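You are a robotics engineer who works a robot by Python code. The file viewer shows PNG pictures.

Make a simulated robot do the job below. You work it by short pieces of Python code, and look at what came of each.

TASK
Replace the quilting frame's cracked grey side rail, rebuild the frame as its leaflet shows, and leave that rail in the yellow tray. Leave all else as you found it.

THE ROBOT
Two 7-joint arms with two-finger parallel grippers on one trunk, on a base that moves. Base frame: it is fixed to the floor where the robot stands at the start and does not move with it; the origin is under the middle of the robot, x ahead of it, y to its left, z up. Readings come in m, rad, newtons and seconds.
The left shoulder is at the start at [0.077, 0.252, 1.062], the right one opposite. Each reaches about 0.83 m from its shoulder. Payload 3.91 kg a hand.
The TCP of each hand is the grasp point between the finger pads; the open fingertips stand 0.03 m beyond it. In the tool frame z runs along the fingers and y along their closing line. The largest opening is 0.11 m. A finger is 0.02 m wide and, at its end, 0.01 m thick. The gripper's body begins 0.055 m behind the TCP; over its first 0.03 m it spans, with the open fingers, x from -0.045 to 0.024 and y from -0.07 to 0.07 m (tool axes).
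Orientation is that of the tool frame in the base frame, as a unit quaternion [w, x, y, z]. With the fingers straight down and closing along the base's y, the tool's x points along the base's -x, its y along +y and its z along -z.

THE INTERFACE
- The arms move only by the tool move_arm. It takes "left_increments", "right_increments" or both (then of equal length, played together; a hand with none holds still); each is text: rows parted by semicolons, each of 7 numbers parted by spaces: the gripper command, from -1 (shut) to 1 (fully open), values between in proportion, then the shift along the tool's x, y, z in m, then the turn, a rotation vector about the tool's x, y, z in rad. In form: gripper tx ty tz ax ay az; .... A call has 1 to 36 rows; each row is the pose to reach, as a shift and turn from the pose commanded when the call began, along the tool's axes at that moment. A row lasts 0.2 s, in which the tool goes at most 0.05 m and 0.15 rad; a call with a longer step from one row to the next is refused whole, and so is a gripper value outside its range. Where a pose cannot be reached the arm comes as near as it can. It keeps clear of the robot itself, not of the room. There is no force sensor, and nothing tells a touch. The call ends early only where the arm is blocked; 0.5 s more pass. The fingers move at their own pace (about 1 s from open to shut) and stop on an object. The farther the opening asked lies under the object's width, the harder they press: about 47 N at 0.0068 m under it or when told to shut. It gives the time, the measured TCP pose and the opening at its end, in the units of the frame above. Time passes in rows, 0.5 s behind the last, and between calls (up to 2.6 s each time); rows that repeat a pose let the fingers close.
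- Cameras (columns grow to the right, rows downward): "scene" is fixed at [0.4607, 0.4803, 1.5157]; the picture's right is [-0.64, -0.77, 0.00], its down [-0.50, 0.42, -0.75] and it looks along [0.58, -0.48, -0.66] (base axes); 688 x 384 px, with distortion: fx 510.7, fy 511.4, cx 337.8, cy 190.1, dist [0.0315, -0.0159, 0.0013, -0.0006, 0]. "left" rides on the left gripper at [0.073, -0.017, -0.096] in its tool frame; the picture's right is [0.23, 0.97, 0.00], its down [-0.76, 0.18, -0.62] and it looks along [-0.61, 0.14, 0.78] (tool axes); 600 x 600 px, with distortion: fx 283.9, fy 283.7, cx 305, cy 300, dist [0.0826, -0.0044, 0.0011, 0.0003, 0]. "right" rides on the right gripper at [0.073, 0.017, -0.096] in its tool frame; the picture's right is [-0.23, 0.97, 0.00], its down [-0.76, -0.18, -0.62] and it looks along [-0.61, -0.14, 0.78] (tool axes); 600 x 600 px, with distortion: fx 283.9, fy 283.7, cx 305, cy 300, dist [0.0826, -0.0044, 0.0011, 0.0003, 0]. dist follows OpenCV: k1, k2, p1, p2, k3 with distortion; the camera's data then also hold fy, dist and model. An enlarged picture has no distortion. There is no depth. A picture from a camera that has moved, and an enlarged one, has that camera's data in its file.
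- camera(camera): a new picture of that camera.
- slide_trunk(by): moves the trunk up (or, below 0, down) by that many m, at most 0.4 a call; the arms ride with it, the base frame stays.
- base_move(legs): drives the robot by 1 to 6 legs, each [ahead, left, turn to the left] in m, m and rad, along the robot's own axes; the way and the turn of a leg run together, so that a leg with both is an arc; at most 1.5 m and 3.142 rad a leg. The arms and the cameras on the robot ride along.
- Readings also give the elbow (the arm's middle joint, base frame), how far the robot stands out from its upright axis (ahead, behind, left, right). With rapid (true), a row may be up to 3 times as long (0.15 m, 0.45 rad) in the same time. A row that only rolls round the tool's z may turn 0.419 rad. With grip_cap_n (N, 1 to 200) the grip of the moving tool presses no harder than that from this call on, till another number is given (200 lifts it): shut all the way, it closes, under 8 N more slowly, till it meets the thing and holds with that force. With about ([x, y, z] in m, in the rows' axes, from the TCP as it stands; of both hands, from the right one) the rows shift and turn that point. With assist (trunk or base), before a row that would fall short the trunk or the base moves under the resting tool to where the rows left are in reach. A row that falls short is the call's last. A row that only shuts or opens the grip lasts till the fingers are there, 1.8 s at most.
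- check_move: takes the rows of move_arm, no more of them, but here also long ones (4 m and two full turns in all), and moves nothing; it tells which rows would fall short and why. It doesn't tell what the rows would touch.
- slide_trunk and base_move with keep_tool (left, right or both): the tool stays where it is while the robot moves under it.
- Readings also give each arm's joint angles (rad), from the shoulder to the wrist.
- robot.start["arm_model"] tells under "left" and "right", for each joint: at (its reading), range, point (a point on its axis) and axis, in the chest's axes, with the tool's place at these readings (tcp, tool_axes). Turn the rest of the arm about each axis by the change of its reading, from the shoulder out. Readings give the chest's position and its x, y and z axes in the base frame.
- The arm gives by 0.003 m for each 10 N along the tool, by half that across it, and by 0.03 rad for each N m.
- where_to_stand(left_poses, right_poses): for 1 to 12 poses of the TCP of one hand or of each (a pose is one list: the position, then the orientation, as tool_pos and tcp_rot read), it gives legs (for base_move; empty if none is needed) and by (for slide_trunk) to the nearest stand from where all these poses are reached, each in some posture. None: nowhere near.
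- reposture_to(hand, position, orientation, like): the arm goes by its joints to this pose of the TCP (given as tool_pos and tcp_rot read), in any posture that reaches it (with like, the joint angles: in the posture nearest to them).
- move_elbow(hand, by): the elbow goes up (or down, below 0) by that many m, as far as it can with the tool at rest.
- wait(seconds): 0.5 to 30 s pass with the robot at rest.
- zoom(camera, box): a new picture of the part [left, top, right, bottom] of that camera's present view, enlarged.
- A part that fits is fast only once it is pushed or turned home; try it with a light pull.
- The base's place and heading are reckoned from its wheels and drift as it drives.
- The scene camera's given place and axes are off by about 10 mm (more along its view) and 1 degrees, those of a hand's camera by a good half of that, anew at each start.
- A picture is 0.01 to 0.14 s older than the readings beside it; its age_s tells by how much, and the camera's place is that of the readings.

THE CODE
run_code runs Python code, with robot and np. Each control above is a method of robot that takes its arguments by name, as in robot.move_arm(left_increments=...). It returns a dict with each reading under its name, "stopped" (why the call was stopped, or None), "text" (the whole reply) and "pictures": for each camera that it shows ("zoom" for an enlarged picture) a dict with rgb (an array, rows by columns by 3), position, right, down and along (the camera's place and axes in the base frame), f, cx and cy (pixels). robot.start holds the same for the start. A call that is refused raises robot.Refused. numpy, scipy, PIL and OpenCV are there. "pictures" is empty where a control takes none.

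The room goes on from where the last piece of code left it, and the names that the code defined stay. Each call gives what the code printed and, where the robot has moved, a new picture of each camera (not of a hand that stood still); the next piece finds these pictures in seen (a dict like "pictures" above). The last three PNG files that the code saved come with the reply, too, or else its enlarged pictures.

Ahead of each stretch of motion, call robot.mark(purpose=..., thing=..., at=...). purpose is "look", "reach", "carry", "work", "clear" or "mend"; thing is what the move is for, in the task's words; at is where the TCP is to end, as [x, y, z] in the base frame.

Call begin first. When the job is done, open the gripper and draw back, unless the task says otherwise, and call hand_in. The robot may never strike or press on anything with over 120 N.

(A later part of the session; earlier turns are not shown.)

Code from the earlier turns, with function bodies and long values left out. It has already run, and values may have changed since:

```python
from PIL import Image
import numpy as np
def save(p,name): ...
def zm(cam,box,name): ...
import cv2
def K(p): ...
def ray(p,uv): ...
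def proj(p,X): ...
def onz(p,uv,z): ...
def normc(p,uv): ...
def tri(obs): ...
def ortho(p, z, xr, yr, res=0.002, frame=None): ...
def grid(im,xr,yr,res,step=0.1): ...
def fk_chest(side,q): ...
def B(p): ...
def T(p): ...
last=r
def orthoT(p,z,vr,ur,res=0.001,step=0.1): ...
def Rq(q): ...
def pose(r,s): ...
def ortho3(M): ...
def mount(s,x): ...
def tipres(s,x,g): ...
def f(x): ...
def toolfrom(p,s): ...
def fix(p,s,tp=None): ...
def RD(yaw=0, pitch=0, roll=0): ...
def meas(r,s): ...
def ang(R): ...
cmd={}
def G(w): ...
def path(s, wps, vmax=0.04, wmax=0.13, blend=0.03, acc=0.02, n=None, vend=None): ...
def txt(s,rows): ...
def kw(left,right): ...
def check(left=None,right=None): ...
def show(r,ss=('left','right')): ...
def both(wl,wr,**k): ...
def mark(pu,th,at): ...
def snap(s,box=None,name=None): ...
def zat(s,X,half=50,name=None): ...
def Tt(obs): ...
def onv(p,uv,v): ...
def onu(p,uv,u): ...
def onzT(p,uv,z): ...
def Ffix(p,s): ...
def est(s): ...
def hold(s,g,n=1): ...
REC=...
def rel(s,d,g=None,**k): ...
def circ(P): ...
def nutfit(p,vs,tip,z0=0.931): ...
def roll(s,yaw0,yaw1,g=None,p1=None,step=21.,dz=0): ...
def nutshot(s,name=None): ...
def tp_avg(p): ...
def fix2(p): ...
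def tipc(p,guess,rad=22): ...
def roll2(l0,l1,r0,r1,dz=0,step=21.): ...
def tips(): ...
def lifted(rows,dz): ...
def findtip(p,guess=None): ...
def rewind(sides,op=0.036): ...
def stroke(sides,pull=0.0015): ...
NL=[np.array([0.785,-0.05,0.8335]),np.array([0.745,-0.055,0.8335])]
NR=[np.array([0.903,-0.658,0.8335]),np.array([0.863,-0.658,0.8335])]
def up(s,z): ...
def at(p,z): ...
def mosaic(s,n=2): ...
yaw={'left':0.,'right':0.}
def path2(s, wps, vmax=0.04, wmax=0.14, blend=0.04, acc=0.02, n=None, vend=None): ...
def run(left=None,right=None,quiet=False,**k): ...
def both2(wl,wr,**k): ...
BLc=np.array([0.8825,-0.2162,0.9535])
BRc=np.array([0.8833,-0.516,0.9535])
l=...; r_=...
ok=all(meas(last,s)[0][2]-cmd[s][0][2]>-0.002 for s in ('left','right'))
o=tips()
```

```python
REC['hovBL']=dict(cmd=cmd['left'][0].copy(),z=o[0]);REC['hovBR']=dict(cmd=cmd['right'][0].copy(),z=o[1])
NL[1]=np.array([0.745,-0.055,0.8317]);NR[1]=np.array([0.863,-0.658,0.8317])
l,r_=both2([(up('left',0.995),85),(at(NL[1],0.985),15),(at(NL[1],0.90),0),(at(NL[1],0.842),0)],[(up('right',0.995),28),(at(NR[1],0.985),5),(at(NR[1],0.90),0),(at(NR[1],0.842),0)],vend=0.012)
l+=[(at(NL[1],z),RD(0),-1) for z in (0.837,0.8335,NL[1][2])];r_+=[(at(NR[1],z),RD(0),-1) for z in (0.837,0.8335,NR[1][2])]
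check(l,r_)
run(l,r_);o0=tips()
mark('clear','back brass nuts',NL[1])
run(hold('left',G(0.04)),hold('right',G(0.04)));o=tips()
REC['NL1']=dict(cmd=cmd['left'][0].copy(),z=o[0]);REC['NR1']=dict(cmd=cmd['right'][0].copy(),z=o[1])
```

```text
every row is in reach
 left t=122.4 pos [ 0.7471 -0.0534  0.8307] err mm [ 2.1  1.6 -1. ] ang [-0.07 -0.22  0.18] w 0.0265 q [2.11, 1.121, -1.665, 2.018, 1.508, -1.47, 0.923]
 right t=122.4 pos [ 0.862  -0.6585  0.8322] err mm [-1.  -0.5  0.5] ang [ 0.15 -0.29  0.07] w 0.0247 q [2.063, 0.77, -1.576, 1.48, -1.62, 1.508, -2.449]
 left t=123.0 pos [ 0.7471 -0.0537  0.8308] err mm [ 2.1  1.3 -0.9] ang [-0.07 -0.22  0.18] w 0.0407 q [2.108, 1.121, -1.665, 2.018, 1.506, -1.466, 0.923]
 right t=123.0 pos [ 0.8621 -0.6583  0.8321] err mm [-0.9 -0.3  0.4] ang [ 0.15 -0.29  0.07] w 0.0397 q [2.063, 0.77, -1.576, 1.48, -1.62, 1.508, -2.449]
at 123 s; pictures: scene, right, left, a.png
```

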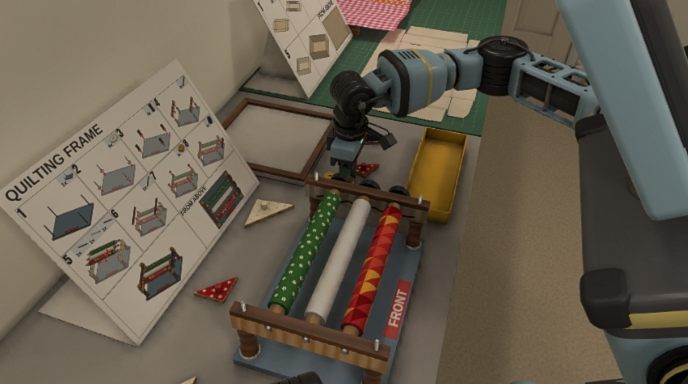

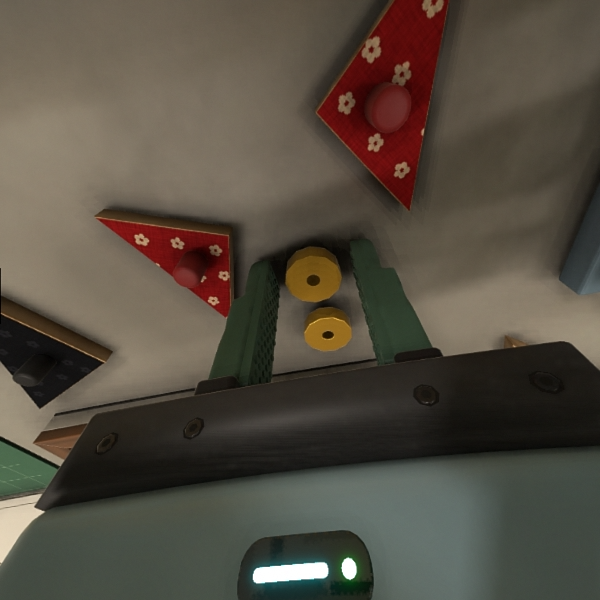

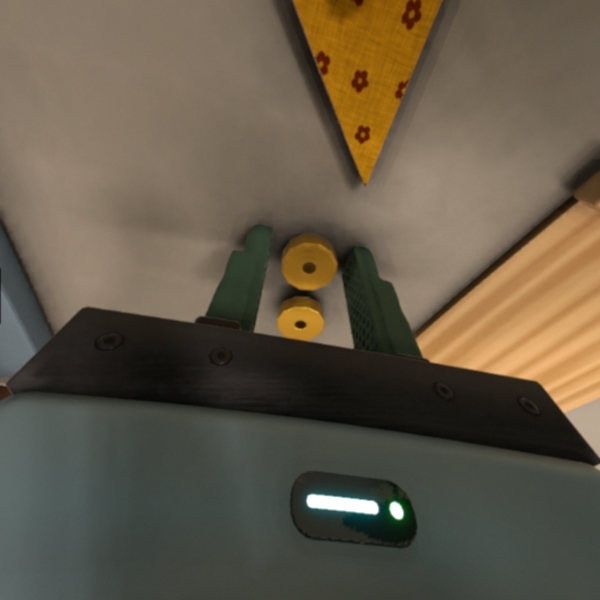

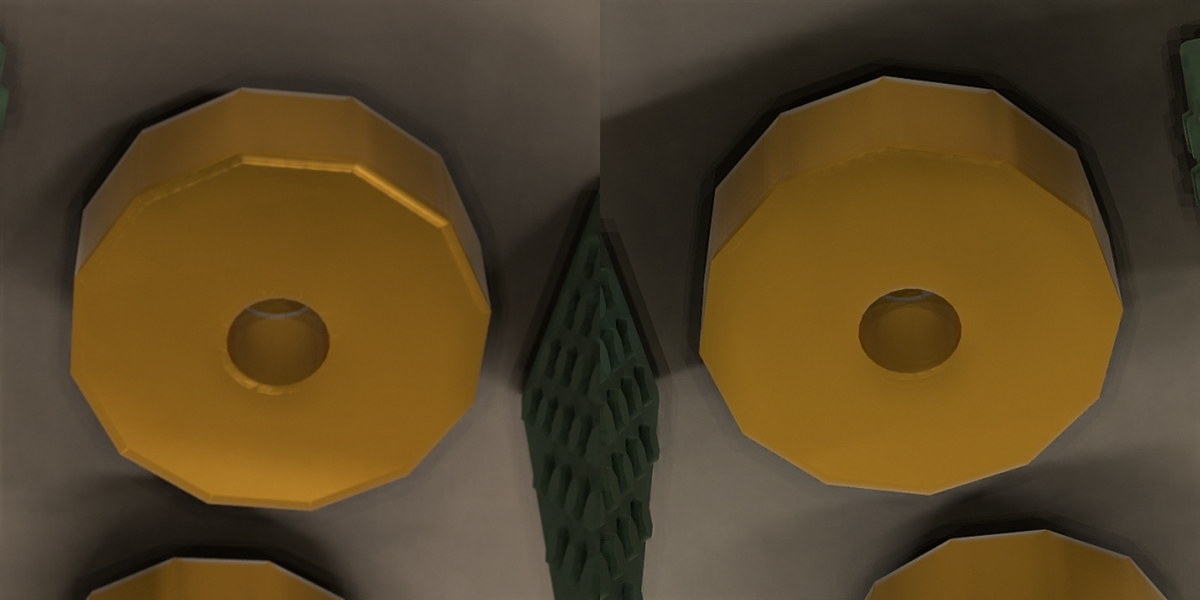

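```python
CL=np.array([0.7605,-0.2153,0.9418]);CR=np.array([0.6955,-0.5147,0.9418])
mark('reach','cap strips',CL)
l,r_=both2([(up('left',0.99),0),(at(CL,0.995),-0.4,G(0.034)),(at(CL,0.962),-0.4)],[(up('right',0.995),0),(at(CR,1.0),-0.4,G(0.034)),(at(CR,0.962),-0.4)],vend=0.012)
check(l,r_);run(l,r_)
K1=snap('left',[230,170,390,330],'a.png');K1r=snap('right',[230,180,390,340],'b.png')
```

```text
every row is in reach
 left t=126.2 pos [ 0.7632 -0.2147  0.9601] err mm [ 2.7  0.6 -1.9] ang [-0.36 -0.01 -0.29] w 0.0342 q [2.328, 0.674, -1.545, 1.89, 1.765, -1.656, 1.239]
 right t=126.2 pos [ 0.6965 -0.5122  0.9638] err mm [1.  2.5 1.8] ang [ 0.15 -0.29 -0.55] w 0.034 q [2.297, 0.689, -1.461, 2.101, -1.356, 1.686, -1.717]
at 126 s; pictures: scene, right, left, a.png, b.png
```

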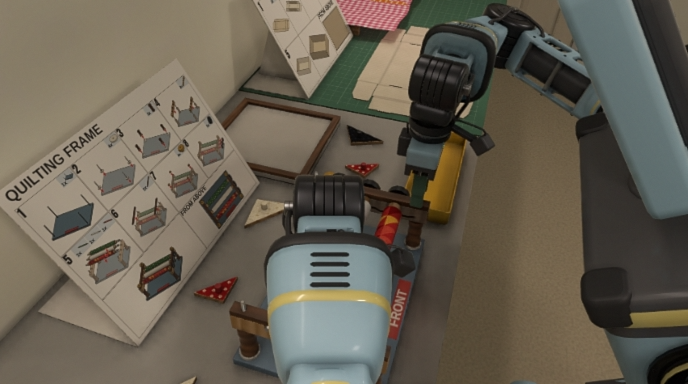

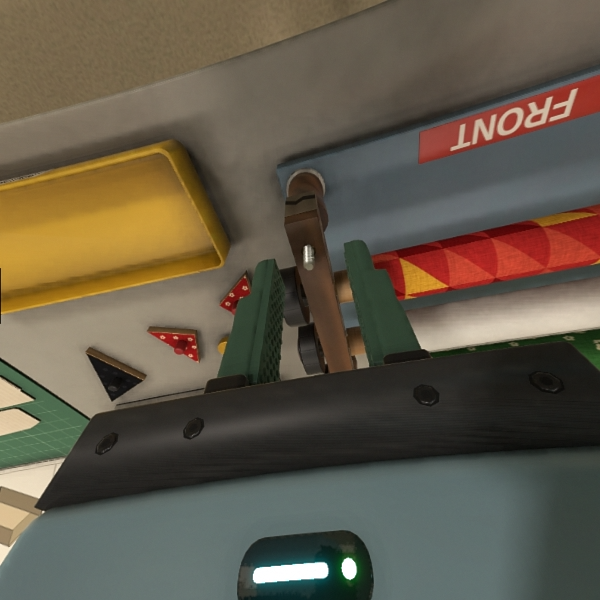

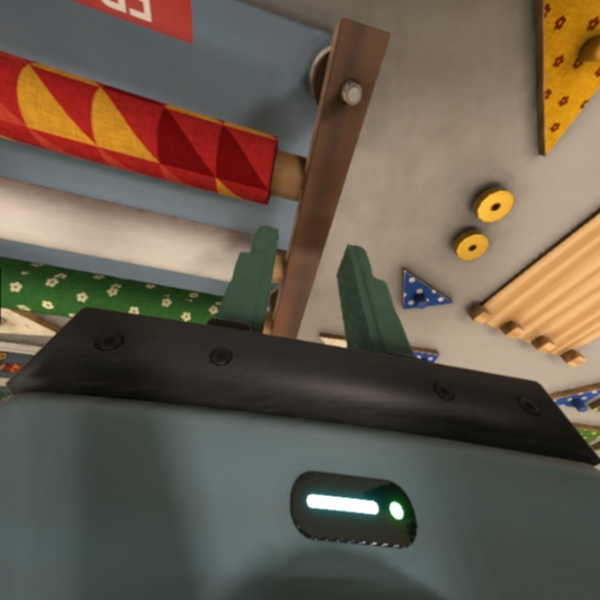

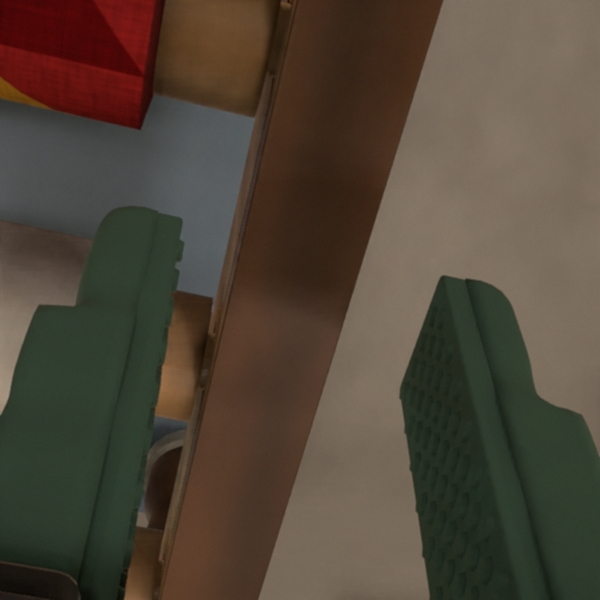

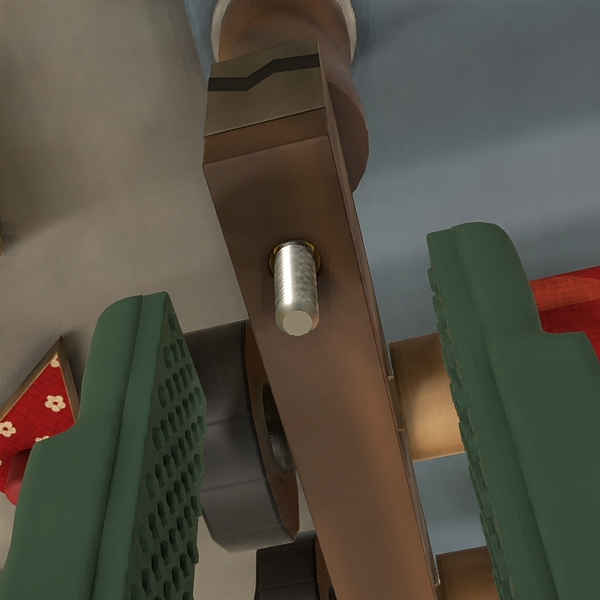

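```python
K1f=fix2(K1);K1rf=fix2(K1r);KL=fix2(snap('left'))
a=onzT(K1rf,(298,323),0.9368)[0];print('rod',a,'hole',onv(K1rf,(295,259),a[0]))
zc_=onv(K1rf,(295,259),a[0])[0][2]
c=onzT(K1rf,[(203,167),(330,133)],zc_);print(c,onv(K1rf,[(204,136),(326,107),(210,64)],c[0][0]-0.0004))
print('L edges',onzT(K1f,[(296,0),(443,0),(165,598),(259,598)],zc_-0.0005),'rod',onzT(KL,(352,92),0.936))
print('roller ends',onzT(K1f,[(155,94),(254,117),(176,292),(212,298),(155,415),(192,420)],0.9055))
print(est('left')[0],est('right')[0])
```

```text
rod [ 0.6942 -0.5138  0.9368] hole [[ 0.6942 -0.5139  0.9194]]
[[ 0.6774 -0.5227  0.9194]
 [ 0.677  -0.5049  0.9194]] [[ 0.677  -0.523   0.9095]
 [ 0.677  -0.5051  0.91  ]
 [ 0.677  -0.5235  0.8791]]
L edges [[ 0.7267 -0.2232  0.9189]
 [ 0.7226 -0.2055  0.9189]
 [ 0.8327 -0.2227  0.9189]
 [ 0.8287 -0.2059  0.9189]] rod [[ 0.6957 -0.2155  0.936 ]]
roller ends [[ 0.7468 -0.2391  0.9055]
 [ 0.7468 -0.2246  0.9055]
 [ 0.7774 -0.231   0.9055]
 [ 0.7771 -0.2251  0.9055]
 [ 0.8021 -0.2306  0.9055]
 [ 0.8016 -0.2241  0.9055]]
[ 0.7624 -0.2143  0.9606] [ 0.6967 -0.5129  0.9637]
at 126 s; pictures: none, as the robot has not moved
```

```python
CL=np.array([0.7603,-0.2153,0.9422]);CR=np.array([0.6955,-0.5152,0.941])
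run(*both2([(CL,-0.4,G(0.032))],[(CR,-0.4,G(0.032))],vmax=0.012,acc=0.008))
print(est('left')[0],est('right')[0])
K2=snap('left',[250,190,370,310],'a.png');K2r=snap('right',[250,200,370,320],'b.png')
```

```text
left t=127.3 pos [ 0.7619 -0.2137  0.9416] err mm [ 1.6  1.6 -0.6] ang [-0.36 -0.01 -0.44] w 0.0319 q [2.293, 0.681, -1.559, 1.908, 1.728, -1.63, 1.244]
 right t=127.3 pos [ 0.6953 -0.5151  0.9408] err mm [-0.2  0.1 -0.2] ang [ 0.19 -0.18 -0.55] w 0.0319 q [2.255, 0.7, -1.484, 2.124, -1.405, 1.66, -1.714]
[ 0.7621 -0.214   0.9418] [ 0.6955 -0.515   0.9416]
at 127 s; pictures: scene, right, left, a.png, b.png
```

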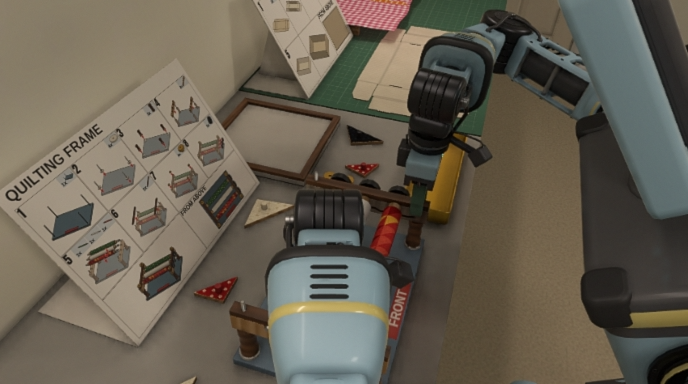

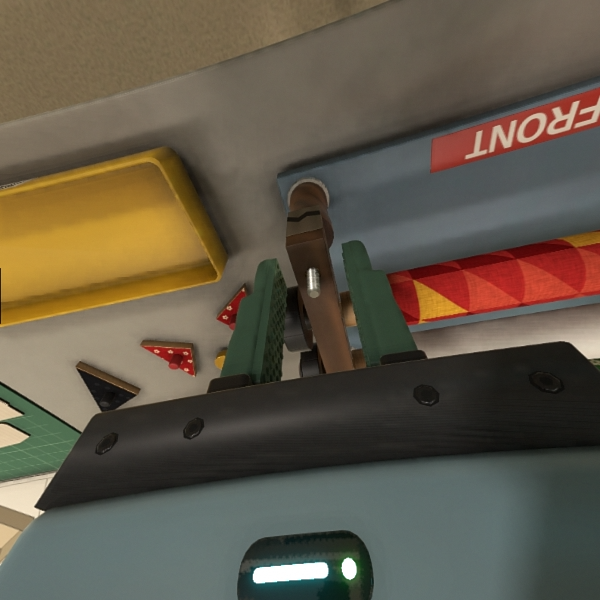

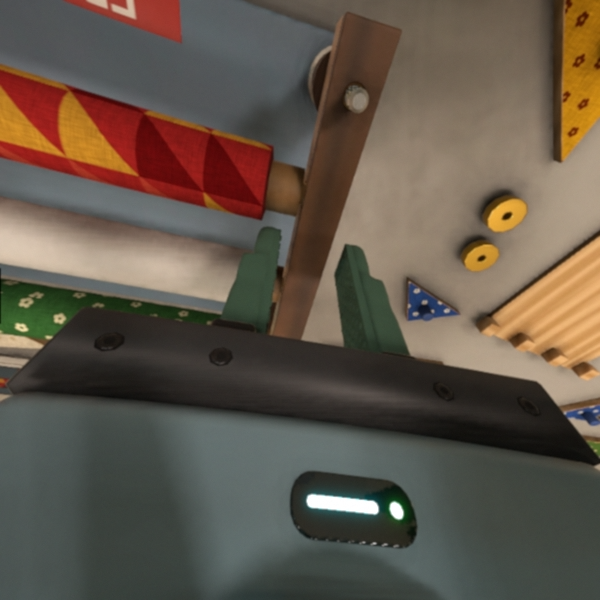

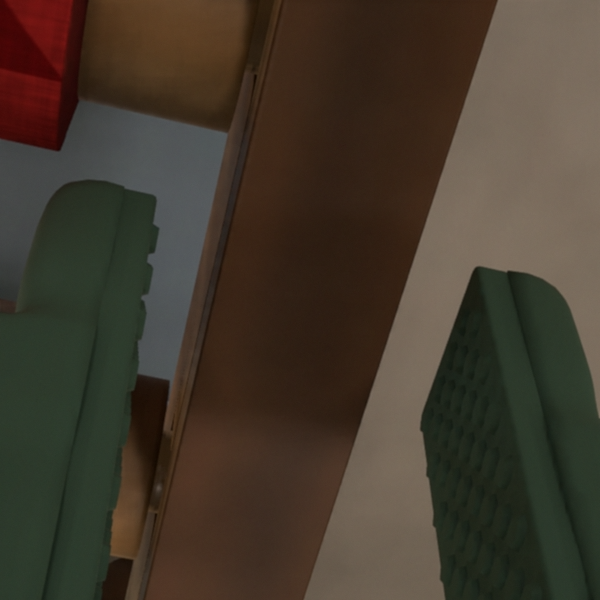

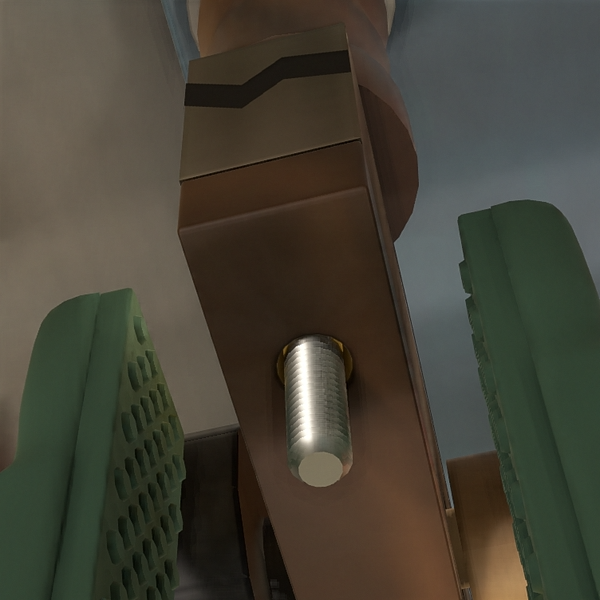

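```python
CR=np.array([0.6955,-0.5145,0.9412])
run([(CL,RD(-0.4),G(0.032)),(CL,RD(-0.4),-1)],[(CR,RD(-0.4),G(0.032)),(CR,RD(-0.4),-1)])
def refs(name):
    d={}
    for s,boxes in (('left',[[290,40,410,160],[250,190,370,310]]),('right',[[250,200,370,320]])):
        d[s]=dict(cmd=cmd[s][0].copy(),yaw=yaw[s],est=est(s),z=[snap(s,b) for b in boxes],full=snap(s))
    d['scene']=robot.zoom(camera='scene',box=[295,160,440,240])['pictures']['zoom']
    REC[name]=d;print(name,d['left']['est'][0],d['right']['est'][0])
    return d
d0=refs('capseat')
mark('carry','cap strips',CL+[0,0,0.03])
run(*both2([(CL+[0,0,0.006],None)],[(CR+[0,0,0.006],None)],vmax=0.003,acc=0.004))
d1=refs('cap6')
Image.fromarray(np.vstack([np.hstack([d['left']['z'][0]['rgb'],d['left']['z'][1]['rgb'],d['right']['z'][0]['rgb']]) for d in (d0,d1)])).save('a.png');save(d1['scene'],'b.png')
```

```text
left t=128.0 pos [ 0.7619 -0.2138  0.9418] err mm [ 1.6  1.5 -0.4] ang [-0.47  0.02 -0.29] w 0.0165 q [2.293, 0.681, -1.559, 1.906, 1.728, -1.63, 1.244]
 right t=128.0 pos [ 0.6954 -0.5151  0.9411] err mm [-0.1 -0.6 -0.1] ang [ 0.19 -0.18 -0.55] w 0.0178 q [2.255, 0.7, -1.482, 2.124, -1.405, 1.66, -1.714]
capseat [ 0.7621 -0.2141  0.942 ] [ 0.6956 -0.515   0.9419]
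 left t=129.1 pos [ 0.762  -0.2152  0.9481] err mm [ 1.7  0.1 -0.1] ang [-0.47  0.02 -0.29] w 0.0165 q [2.302, 0.675, -1.55, 1.899, 1.738, -1.641, 1.243]
 right t=129.1 pos [ 0.6957 -0.5157  0.9474] err mm [ 0.2 -1.2  0.2] ang [ 0.19 -0.18 -0.55] w 0.0164 q [2.264, 0.696, -1.473, 2.119, -1.391, 1.67, -1.712]
cap6 [ 0.7619 -0.2148  0.9488] [ 0.6956 -0.5148  0.9469]
at 129 s; pictures: scene, right, left, a.png, b.png
```

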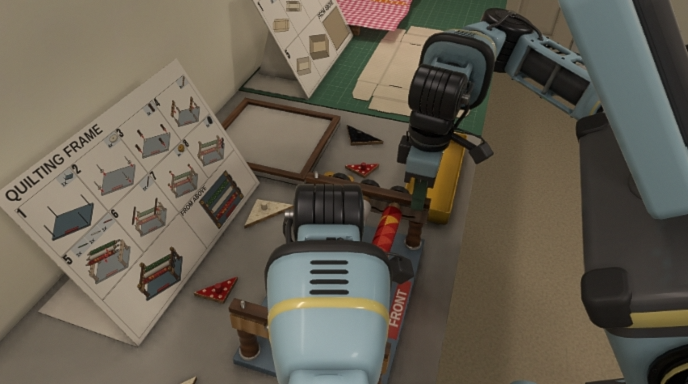

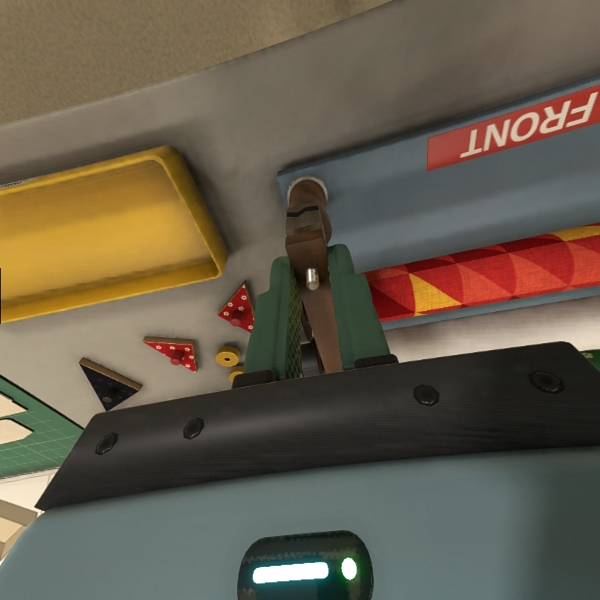

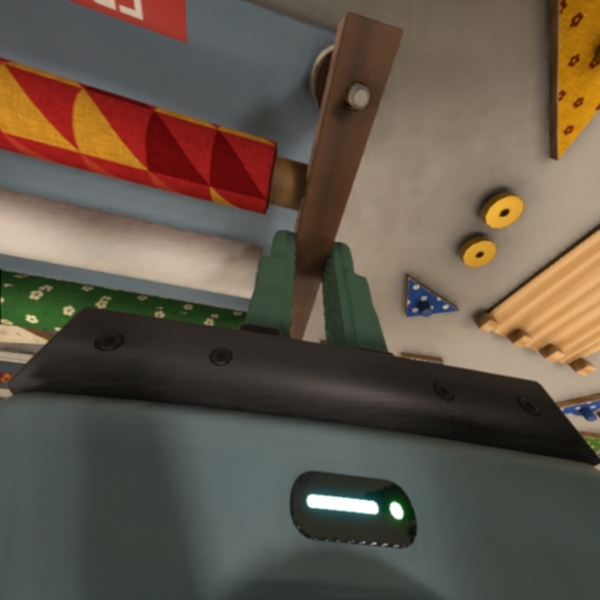

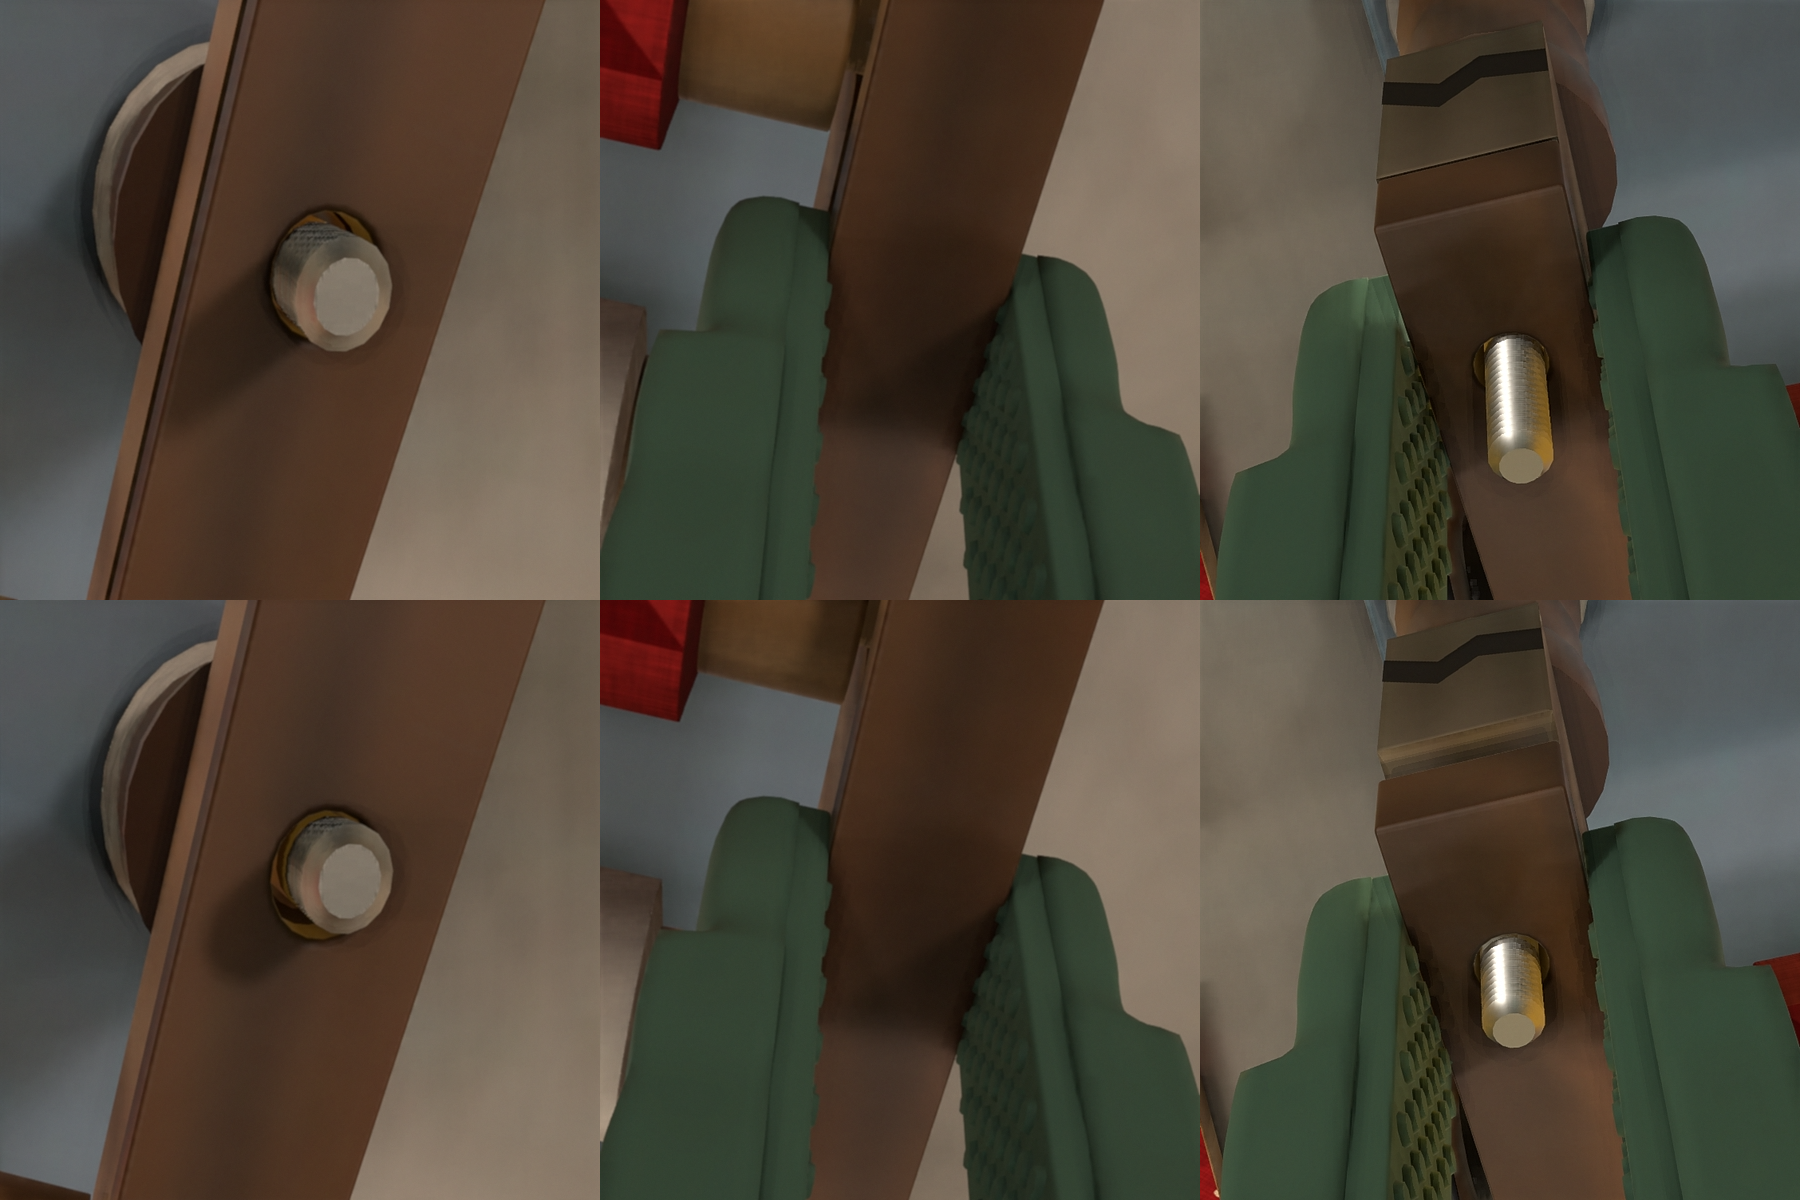

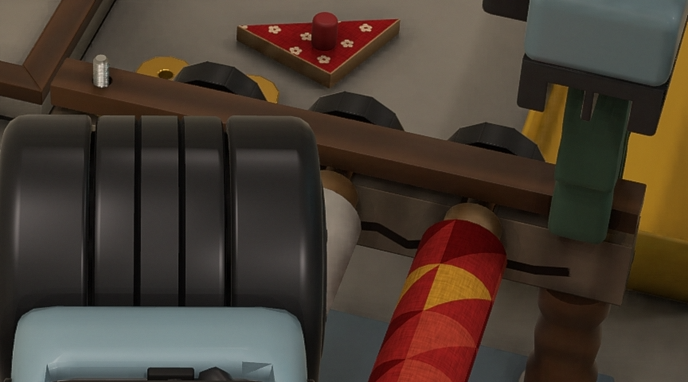

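```python
a=np.vstack([np.hstack([d['scene']['rgb'][30:130,30:180],d['scene']['rgb'][160:260,530:680]]) for d in (d0,d1)])
Image.fromarray(cv2.resize(np.clip(a*1.6,0,255).astype(np.uint8),None,fx=4,fy=4,interpolation=cv2.INTER_CUBIC)).save('a.png')
```

```text
at 129 s; pictures: a.png
```

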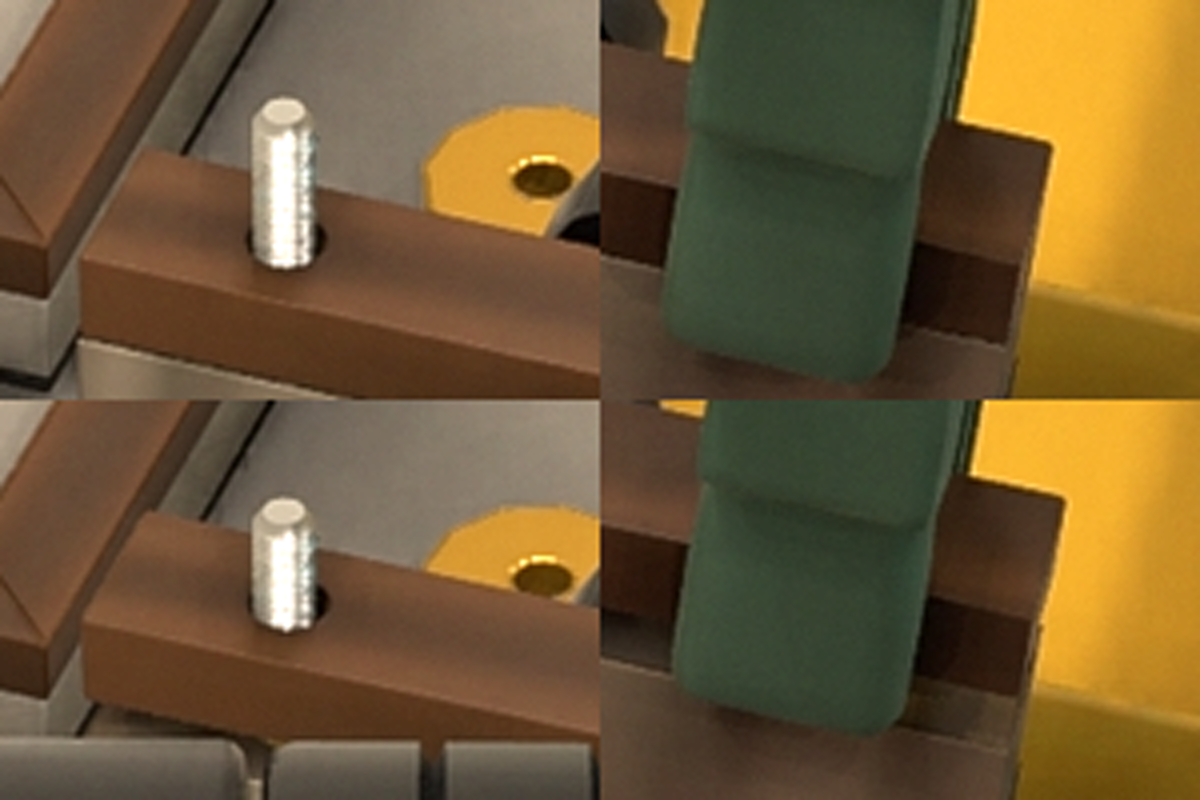

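```python
run(*both2([(CL+[0,0,0.031],None)],[(CR+[0,0,0.031],None)],vmax=0.007,acc=0.006))
d2=refs('cap31')
Image.fromarray(np.hstack([d2['left']['z'][0]['rgb'],d2['left']['z'][1]['rgb'],d2['right']['z'][0]['rgb']])).save('a.png');save(d2['scene'],'b.png')
d2['scene2']=robot.zoom(camera='scene',box=[215,270,315,350])['pictures']['zoom'];save(d2['scene2'],'c.png')
```

```text
left t=130.6 pos [ 0.7622 -0.2149  0.9728] err mm [ 1.9  0.4 -0.4] ang [-0.47  0.02 -0.44] w 0.0165 q [2.349, 0.668, -1.536, 1.88, 1.787, -1.674, 1.237]
 right t=130.6 pos [ 0.696  -0.5137  0.9726] err mm [0.5 0.8 0.4] ang [ 0.19 -0.18 -0.55] w 0.0164 q [2.302, 0.686, -1.436, 2.093, -1.337, 1.709, -1.717]
cap31 [ 0.7619 -0.2152  0.9726] [ 0.6963 -0.5139  0.9734]
at 131 s; pictures: scene, right, left, a.png, b.png, c.png
```

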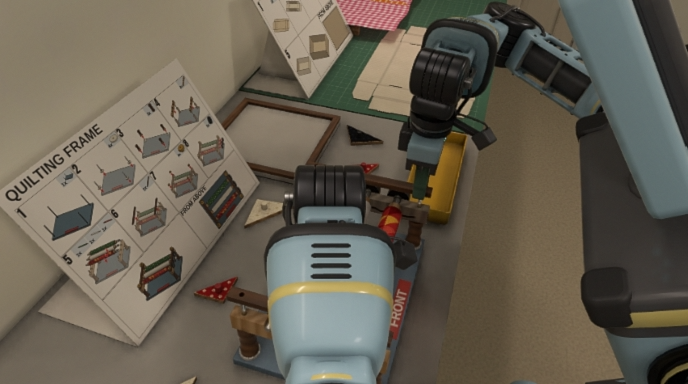

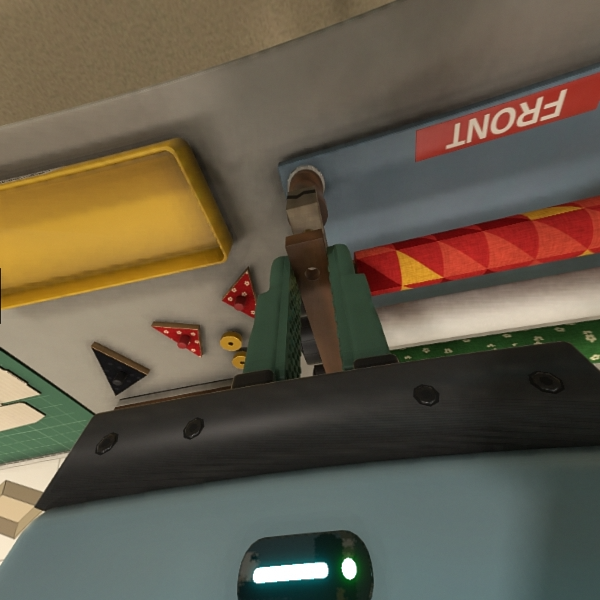

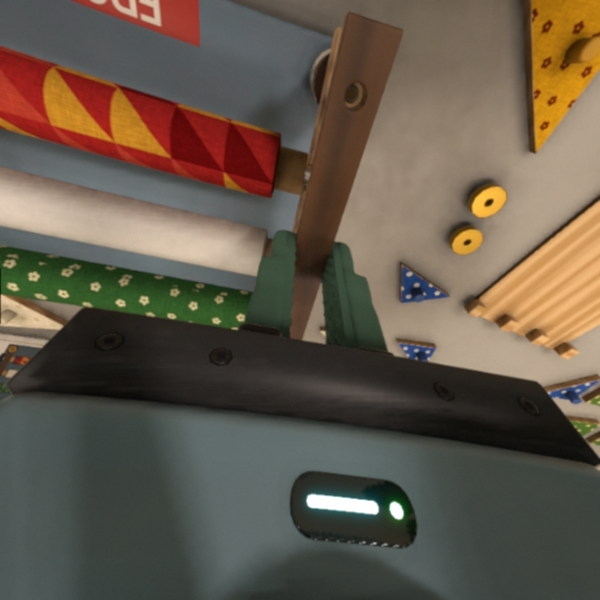

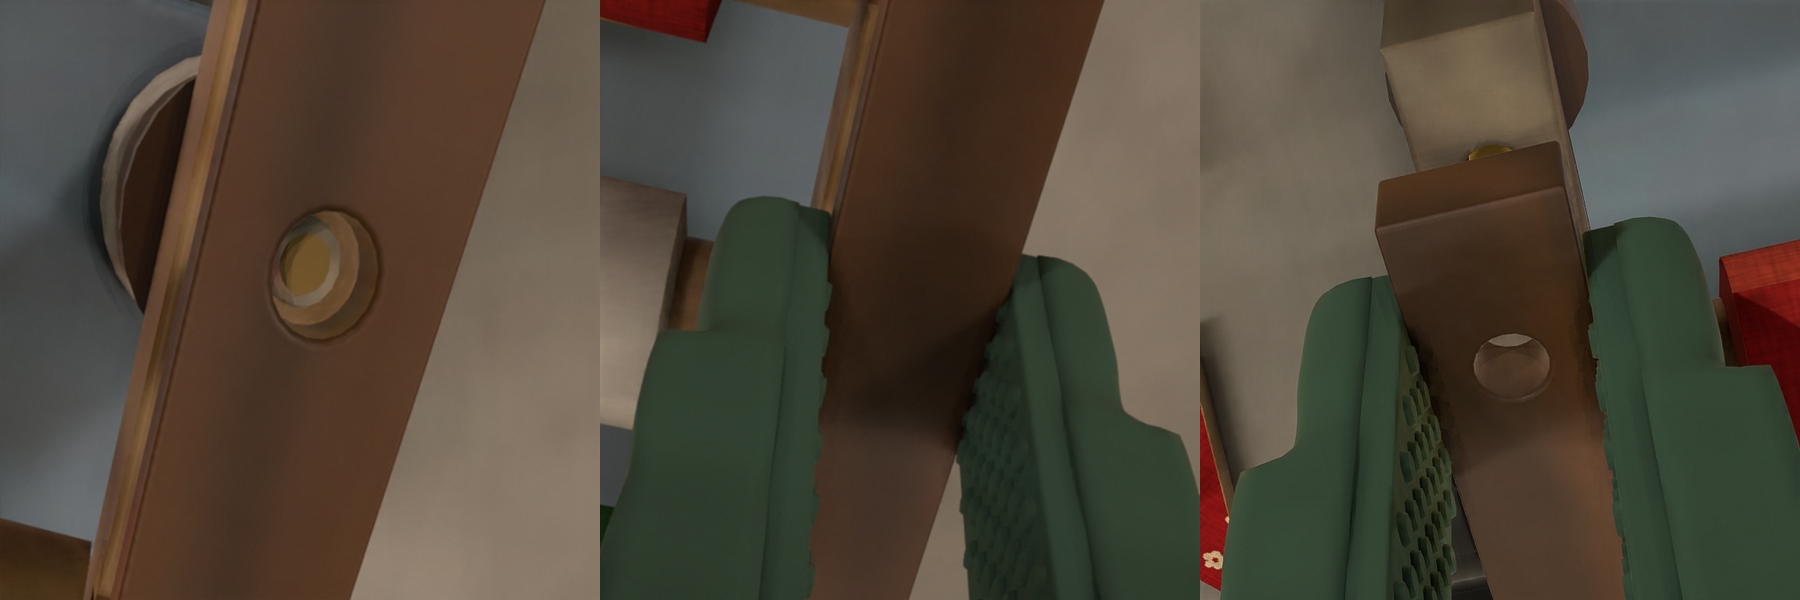

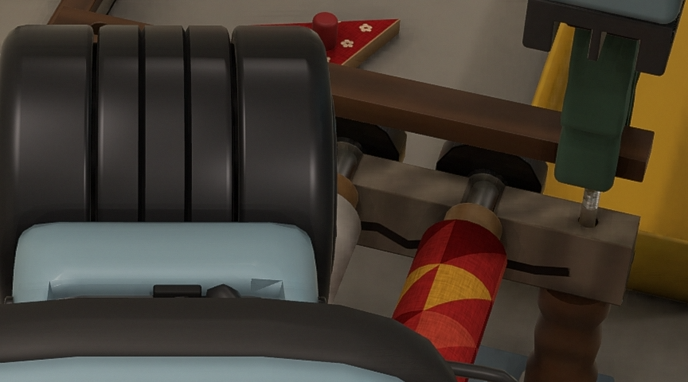

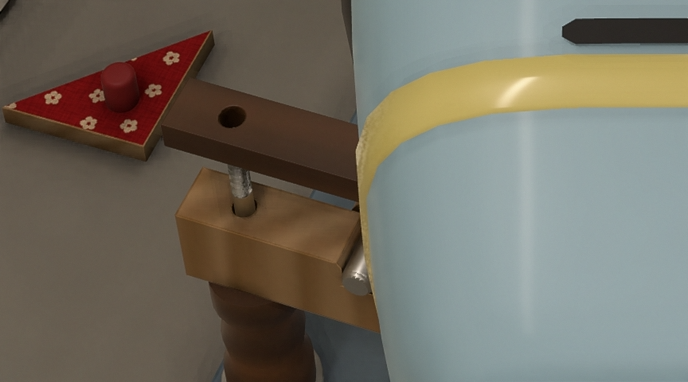

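```python
SL=np.array([0.7605,-0.121,0.8302]);SR=np.array([0.781,-0.69,0.8297])
mark('carry','cap strips',SL)
l,r_=both2([(up('left',0.99),None),(at(SL,0.985),0),(at(SL,0.90),0)],[(up('right',0.995),-2),(at(SR,0.985),-85),(at(SR,0.90),-90)])
check(l,r_);run(l,r_)
d3=robot.zoom(camera='scene',box=[330,90,480,210])['pictures']['zoom'];save(d3,'a.png')
```

```text
every row is in reach
 left t=133.9 pos [ 0.7634 -0.1207  0.8998] err mm [ 2.9  0.3 -0.2] ang [0.03 0.11 0.07] w 0.0165 q [2.22, 0.932, -1.593, 1.97, 1.639, -1.595, 1.058]
 right t=133.9 pos [ 0.7813 -0.6902  0.9003] err mm [ 0.3 -0.2  0.3] ang [ -0.15   0.05 -89.85] w 0.0164 q [2.246, 1.018, -1.632, 1.831, -1.503, 1.59, -0.777]
at 134 s; pictures: scene, right, left, a.png
```

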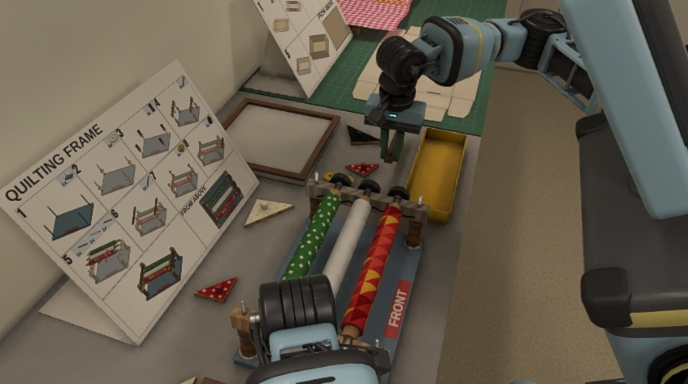

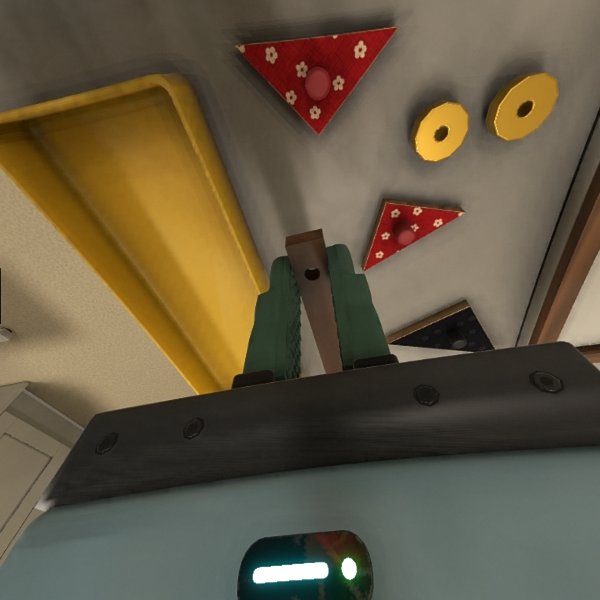

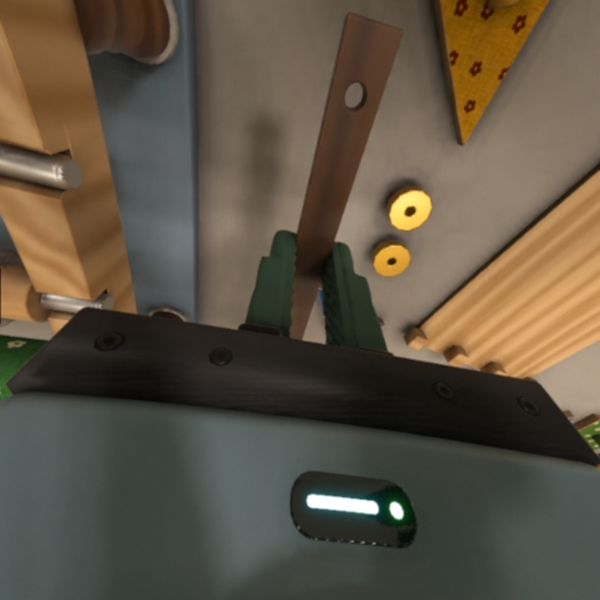

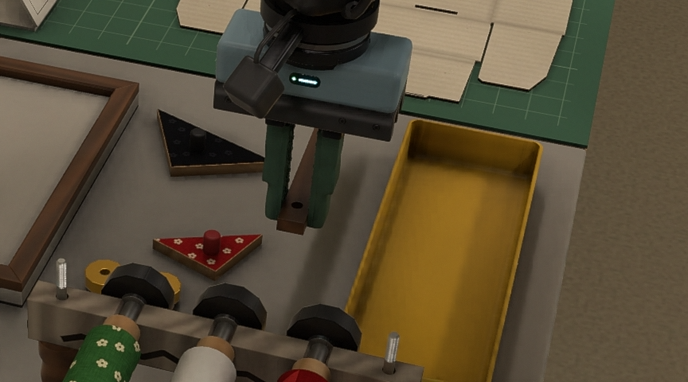

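```python
pL=fix2(snap('left'));pR=fix2(snap('right'))
pin=onzT(pL,(73,172),0.905)[0];wall=onzT(pR,[(182,95),(268,285)],0.83);print(pin,wall,onzT(pR,[(365,270),(385,202)],0.806))
if pin[1]<-0.198 and wall[:,0].max()<0.747:
    l,r_=both2([(at(SL,0.838),0)],[(at(SR,0.838),-90)],vmax=0.03,vend=0.012)
    l+=[(at(SL,z),RD(0),-1) for z in (0.8345,0.8315,SL[2])];r_+=[(at(SR,z),RD(-90),-1) for z in (0.834,0.831,SR[2])]
    run(l,r_);e0=refs('capdown')
    mark('clear','cap strips',SL)
    run(hold('left',G(0.03)),hold('right',G(0.03)));e1=refs('capfree')
    Image.fromarray(np.vstack([np.hstack([d['left']['z'][0]['rgb'],d['left']['z'][1]['rgb'],d['right']['z'][0]['rgb']]) for d in (e0,e1)])).save('a.png')
```

```text
[ 0.7353 -0.2016  0.905 ] [[ 0.7392 -0.6111  0.83  ]
 [ 0.7435 -0.7211  0.83  ]] [[ 0.8139 -0.7408  0.806 ]
 [ 0.8319 -0.6911  0.806 ]]
 left t=135.6 pos [ 0.7634 -0.1201  0.8295] err mm [ 2.9  0.9 -0.7] ang [0.   0.   0.07] w 0.0165 q [2.117, 0.927, -1.674, 1.967, 1.515, -1.466, 1.063]
 right t=135.6 pos [ 0.7806 -0.6881  0.8311] err mm [-0.4  1.9  1.4] ang [ -0.05  -0.15 -89.69] w 0.0164 q [2.121, 1.014, -1.672, 1.833, -1.609, 1.466, -0.771]
capdown [ 0.7635 -0.1204  0.8296] [ 0.781  -0.6889  0.8317]
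 left t=136.2 pos [ 0.7635 -0.1201  0.8294] err mm [ 3.   0.9 -0.8] ang [0.   0.   0.07] w 0.0297 q [2.117, 0.927, -1.674, 1.967, 1.515, -1.466, 1.063]
 right t=136.2 pos [ 0.7806 -0.688   0.831 ] err mm [-0.4  2.   1.3] ang [ -0.05  -0.16 -90.26] w 0.0298 q [2.121, 1.014, -1.672, 1.833, -1.609, 1.468, -0.763]
capfree [ 0.7636 -0.1205  0.8295] [ 0.7809 -0.6882  0.8308]
at 136 s; pictures: scene, right, left, a.png
```

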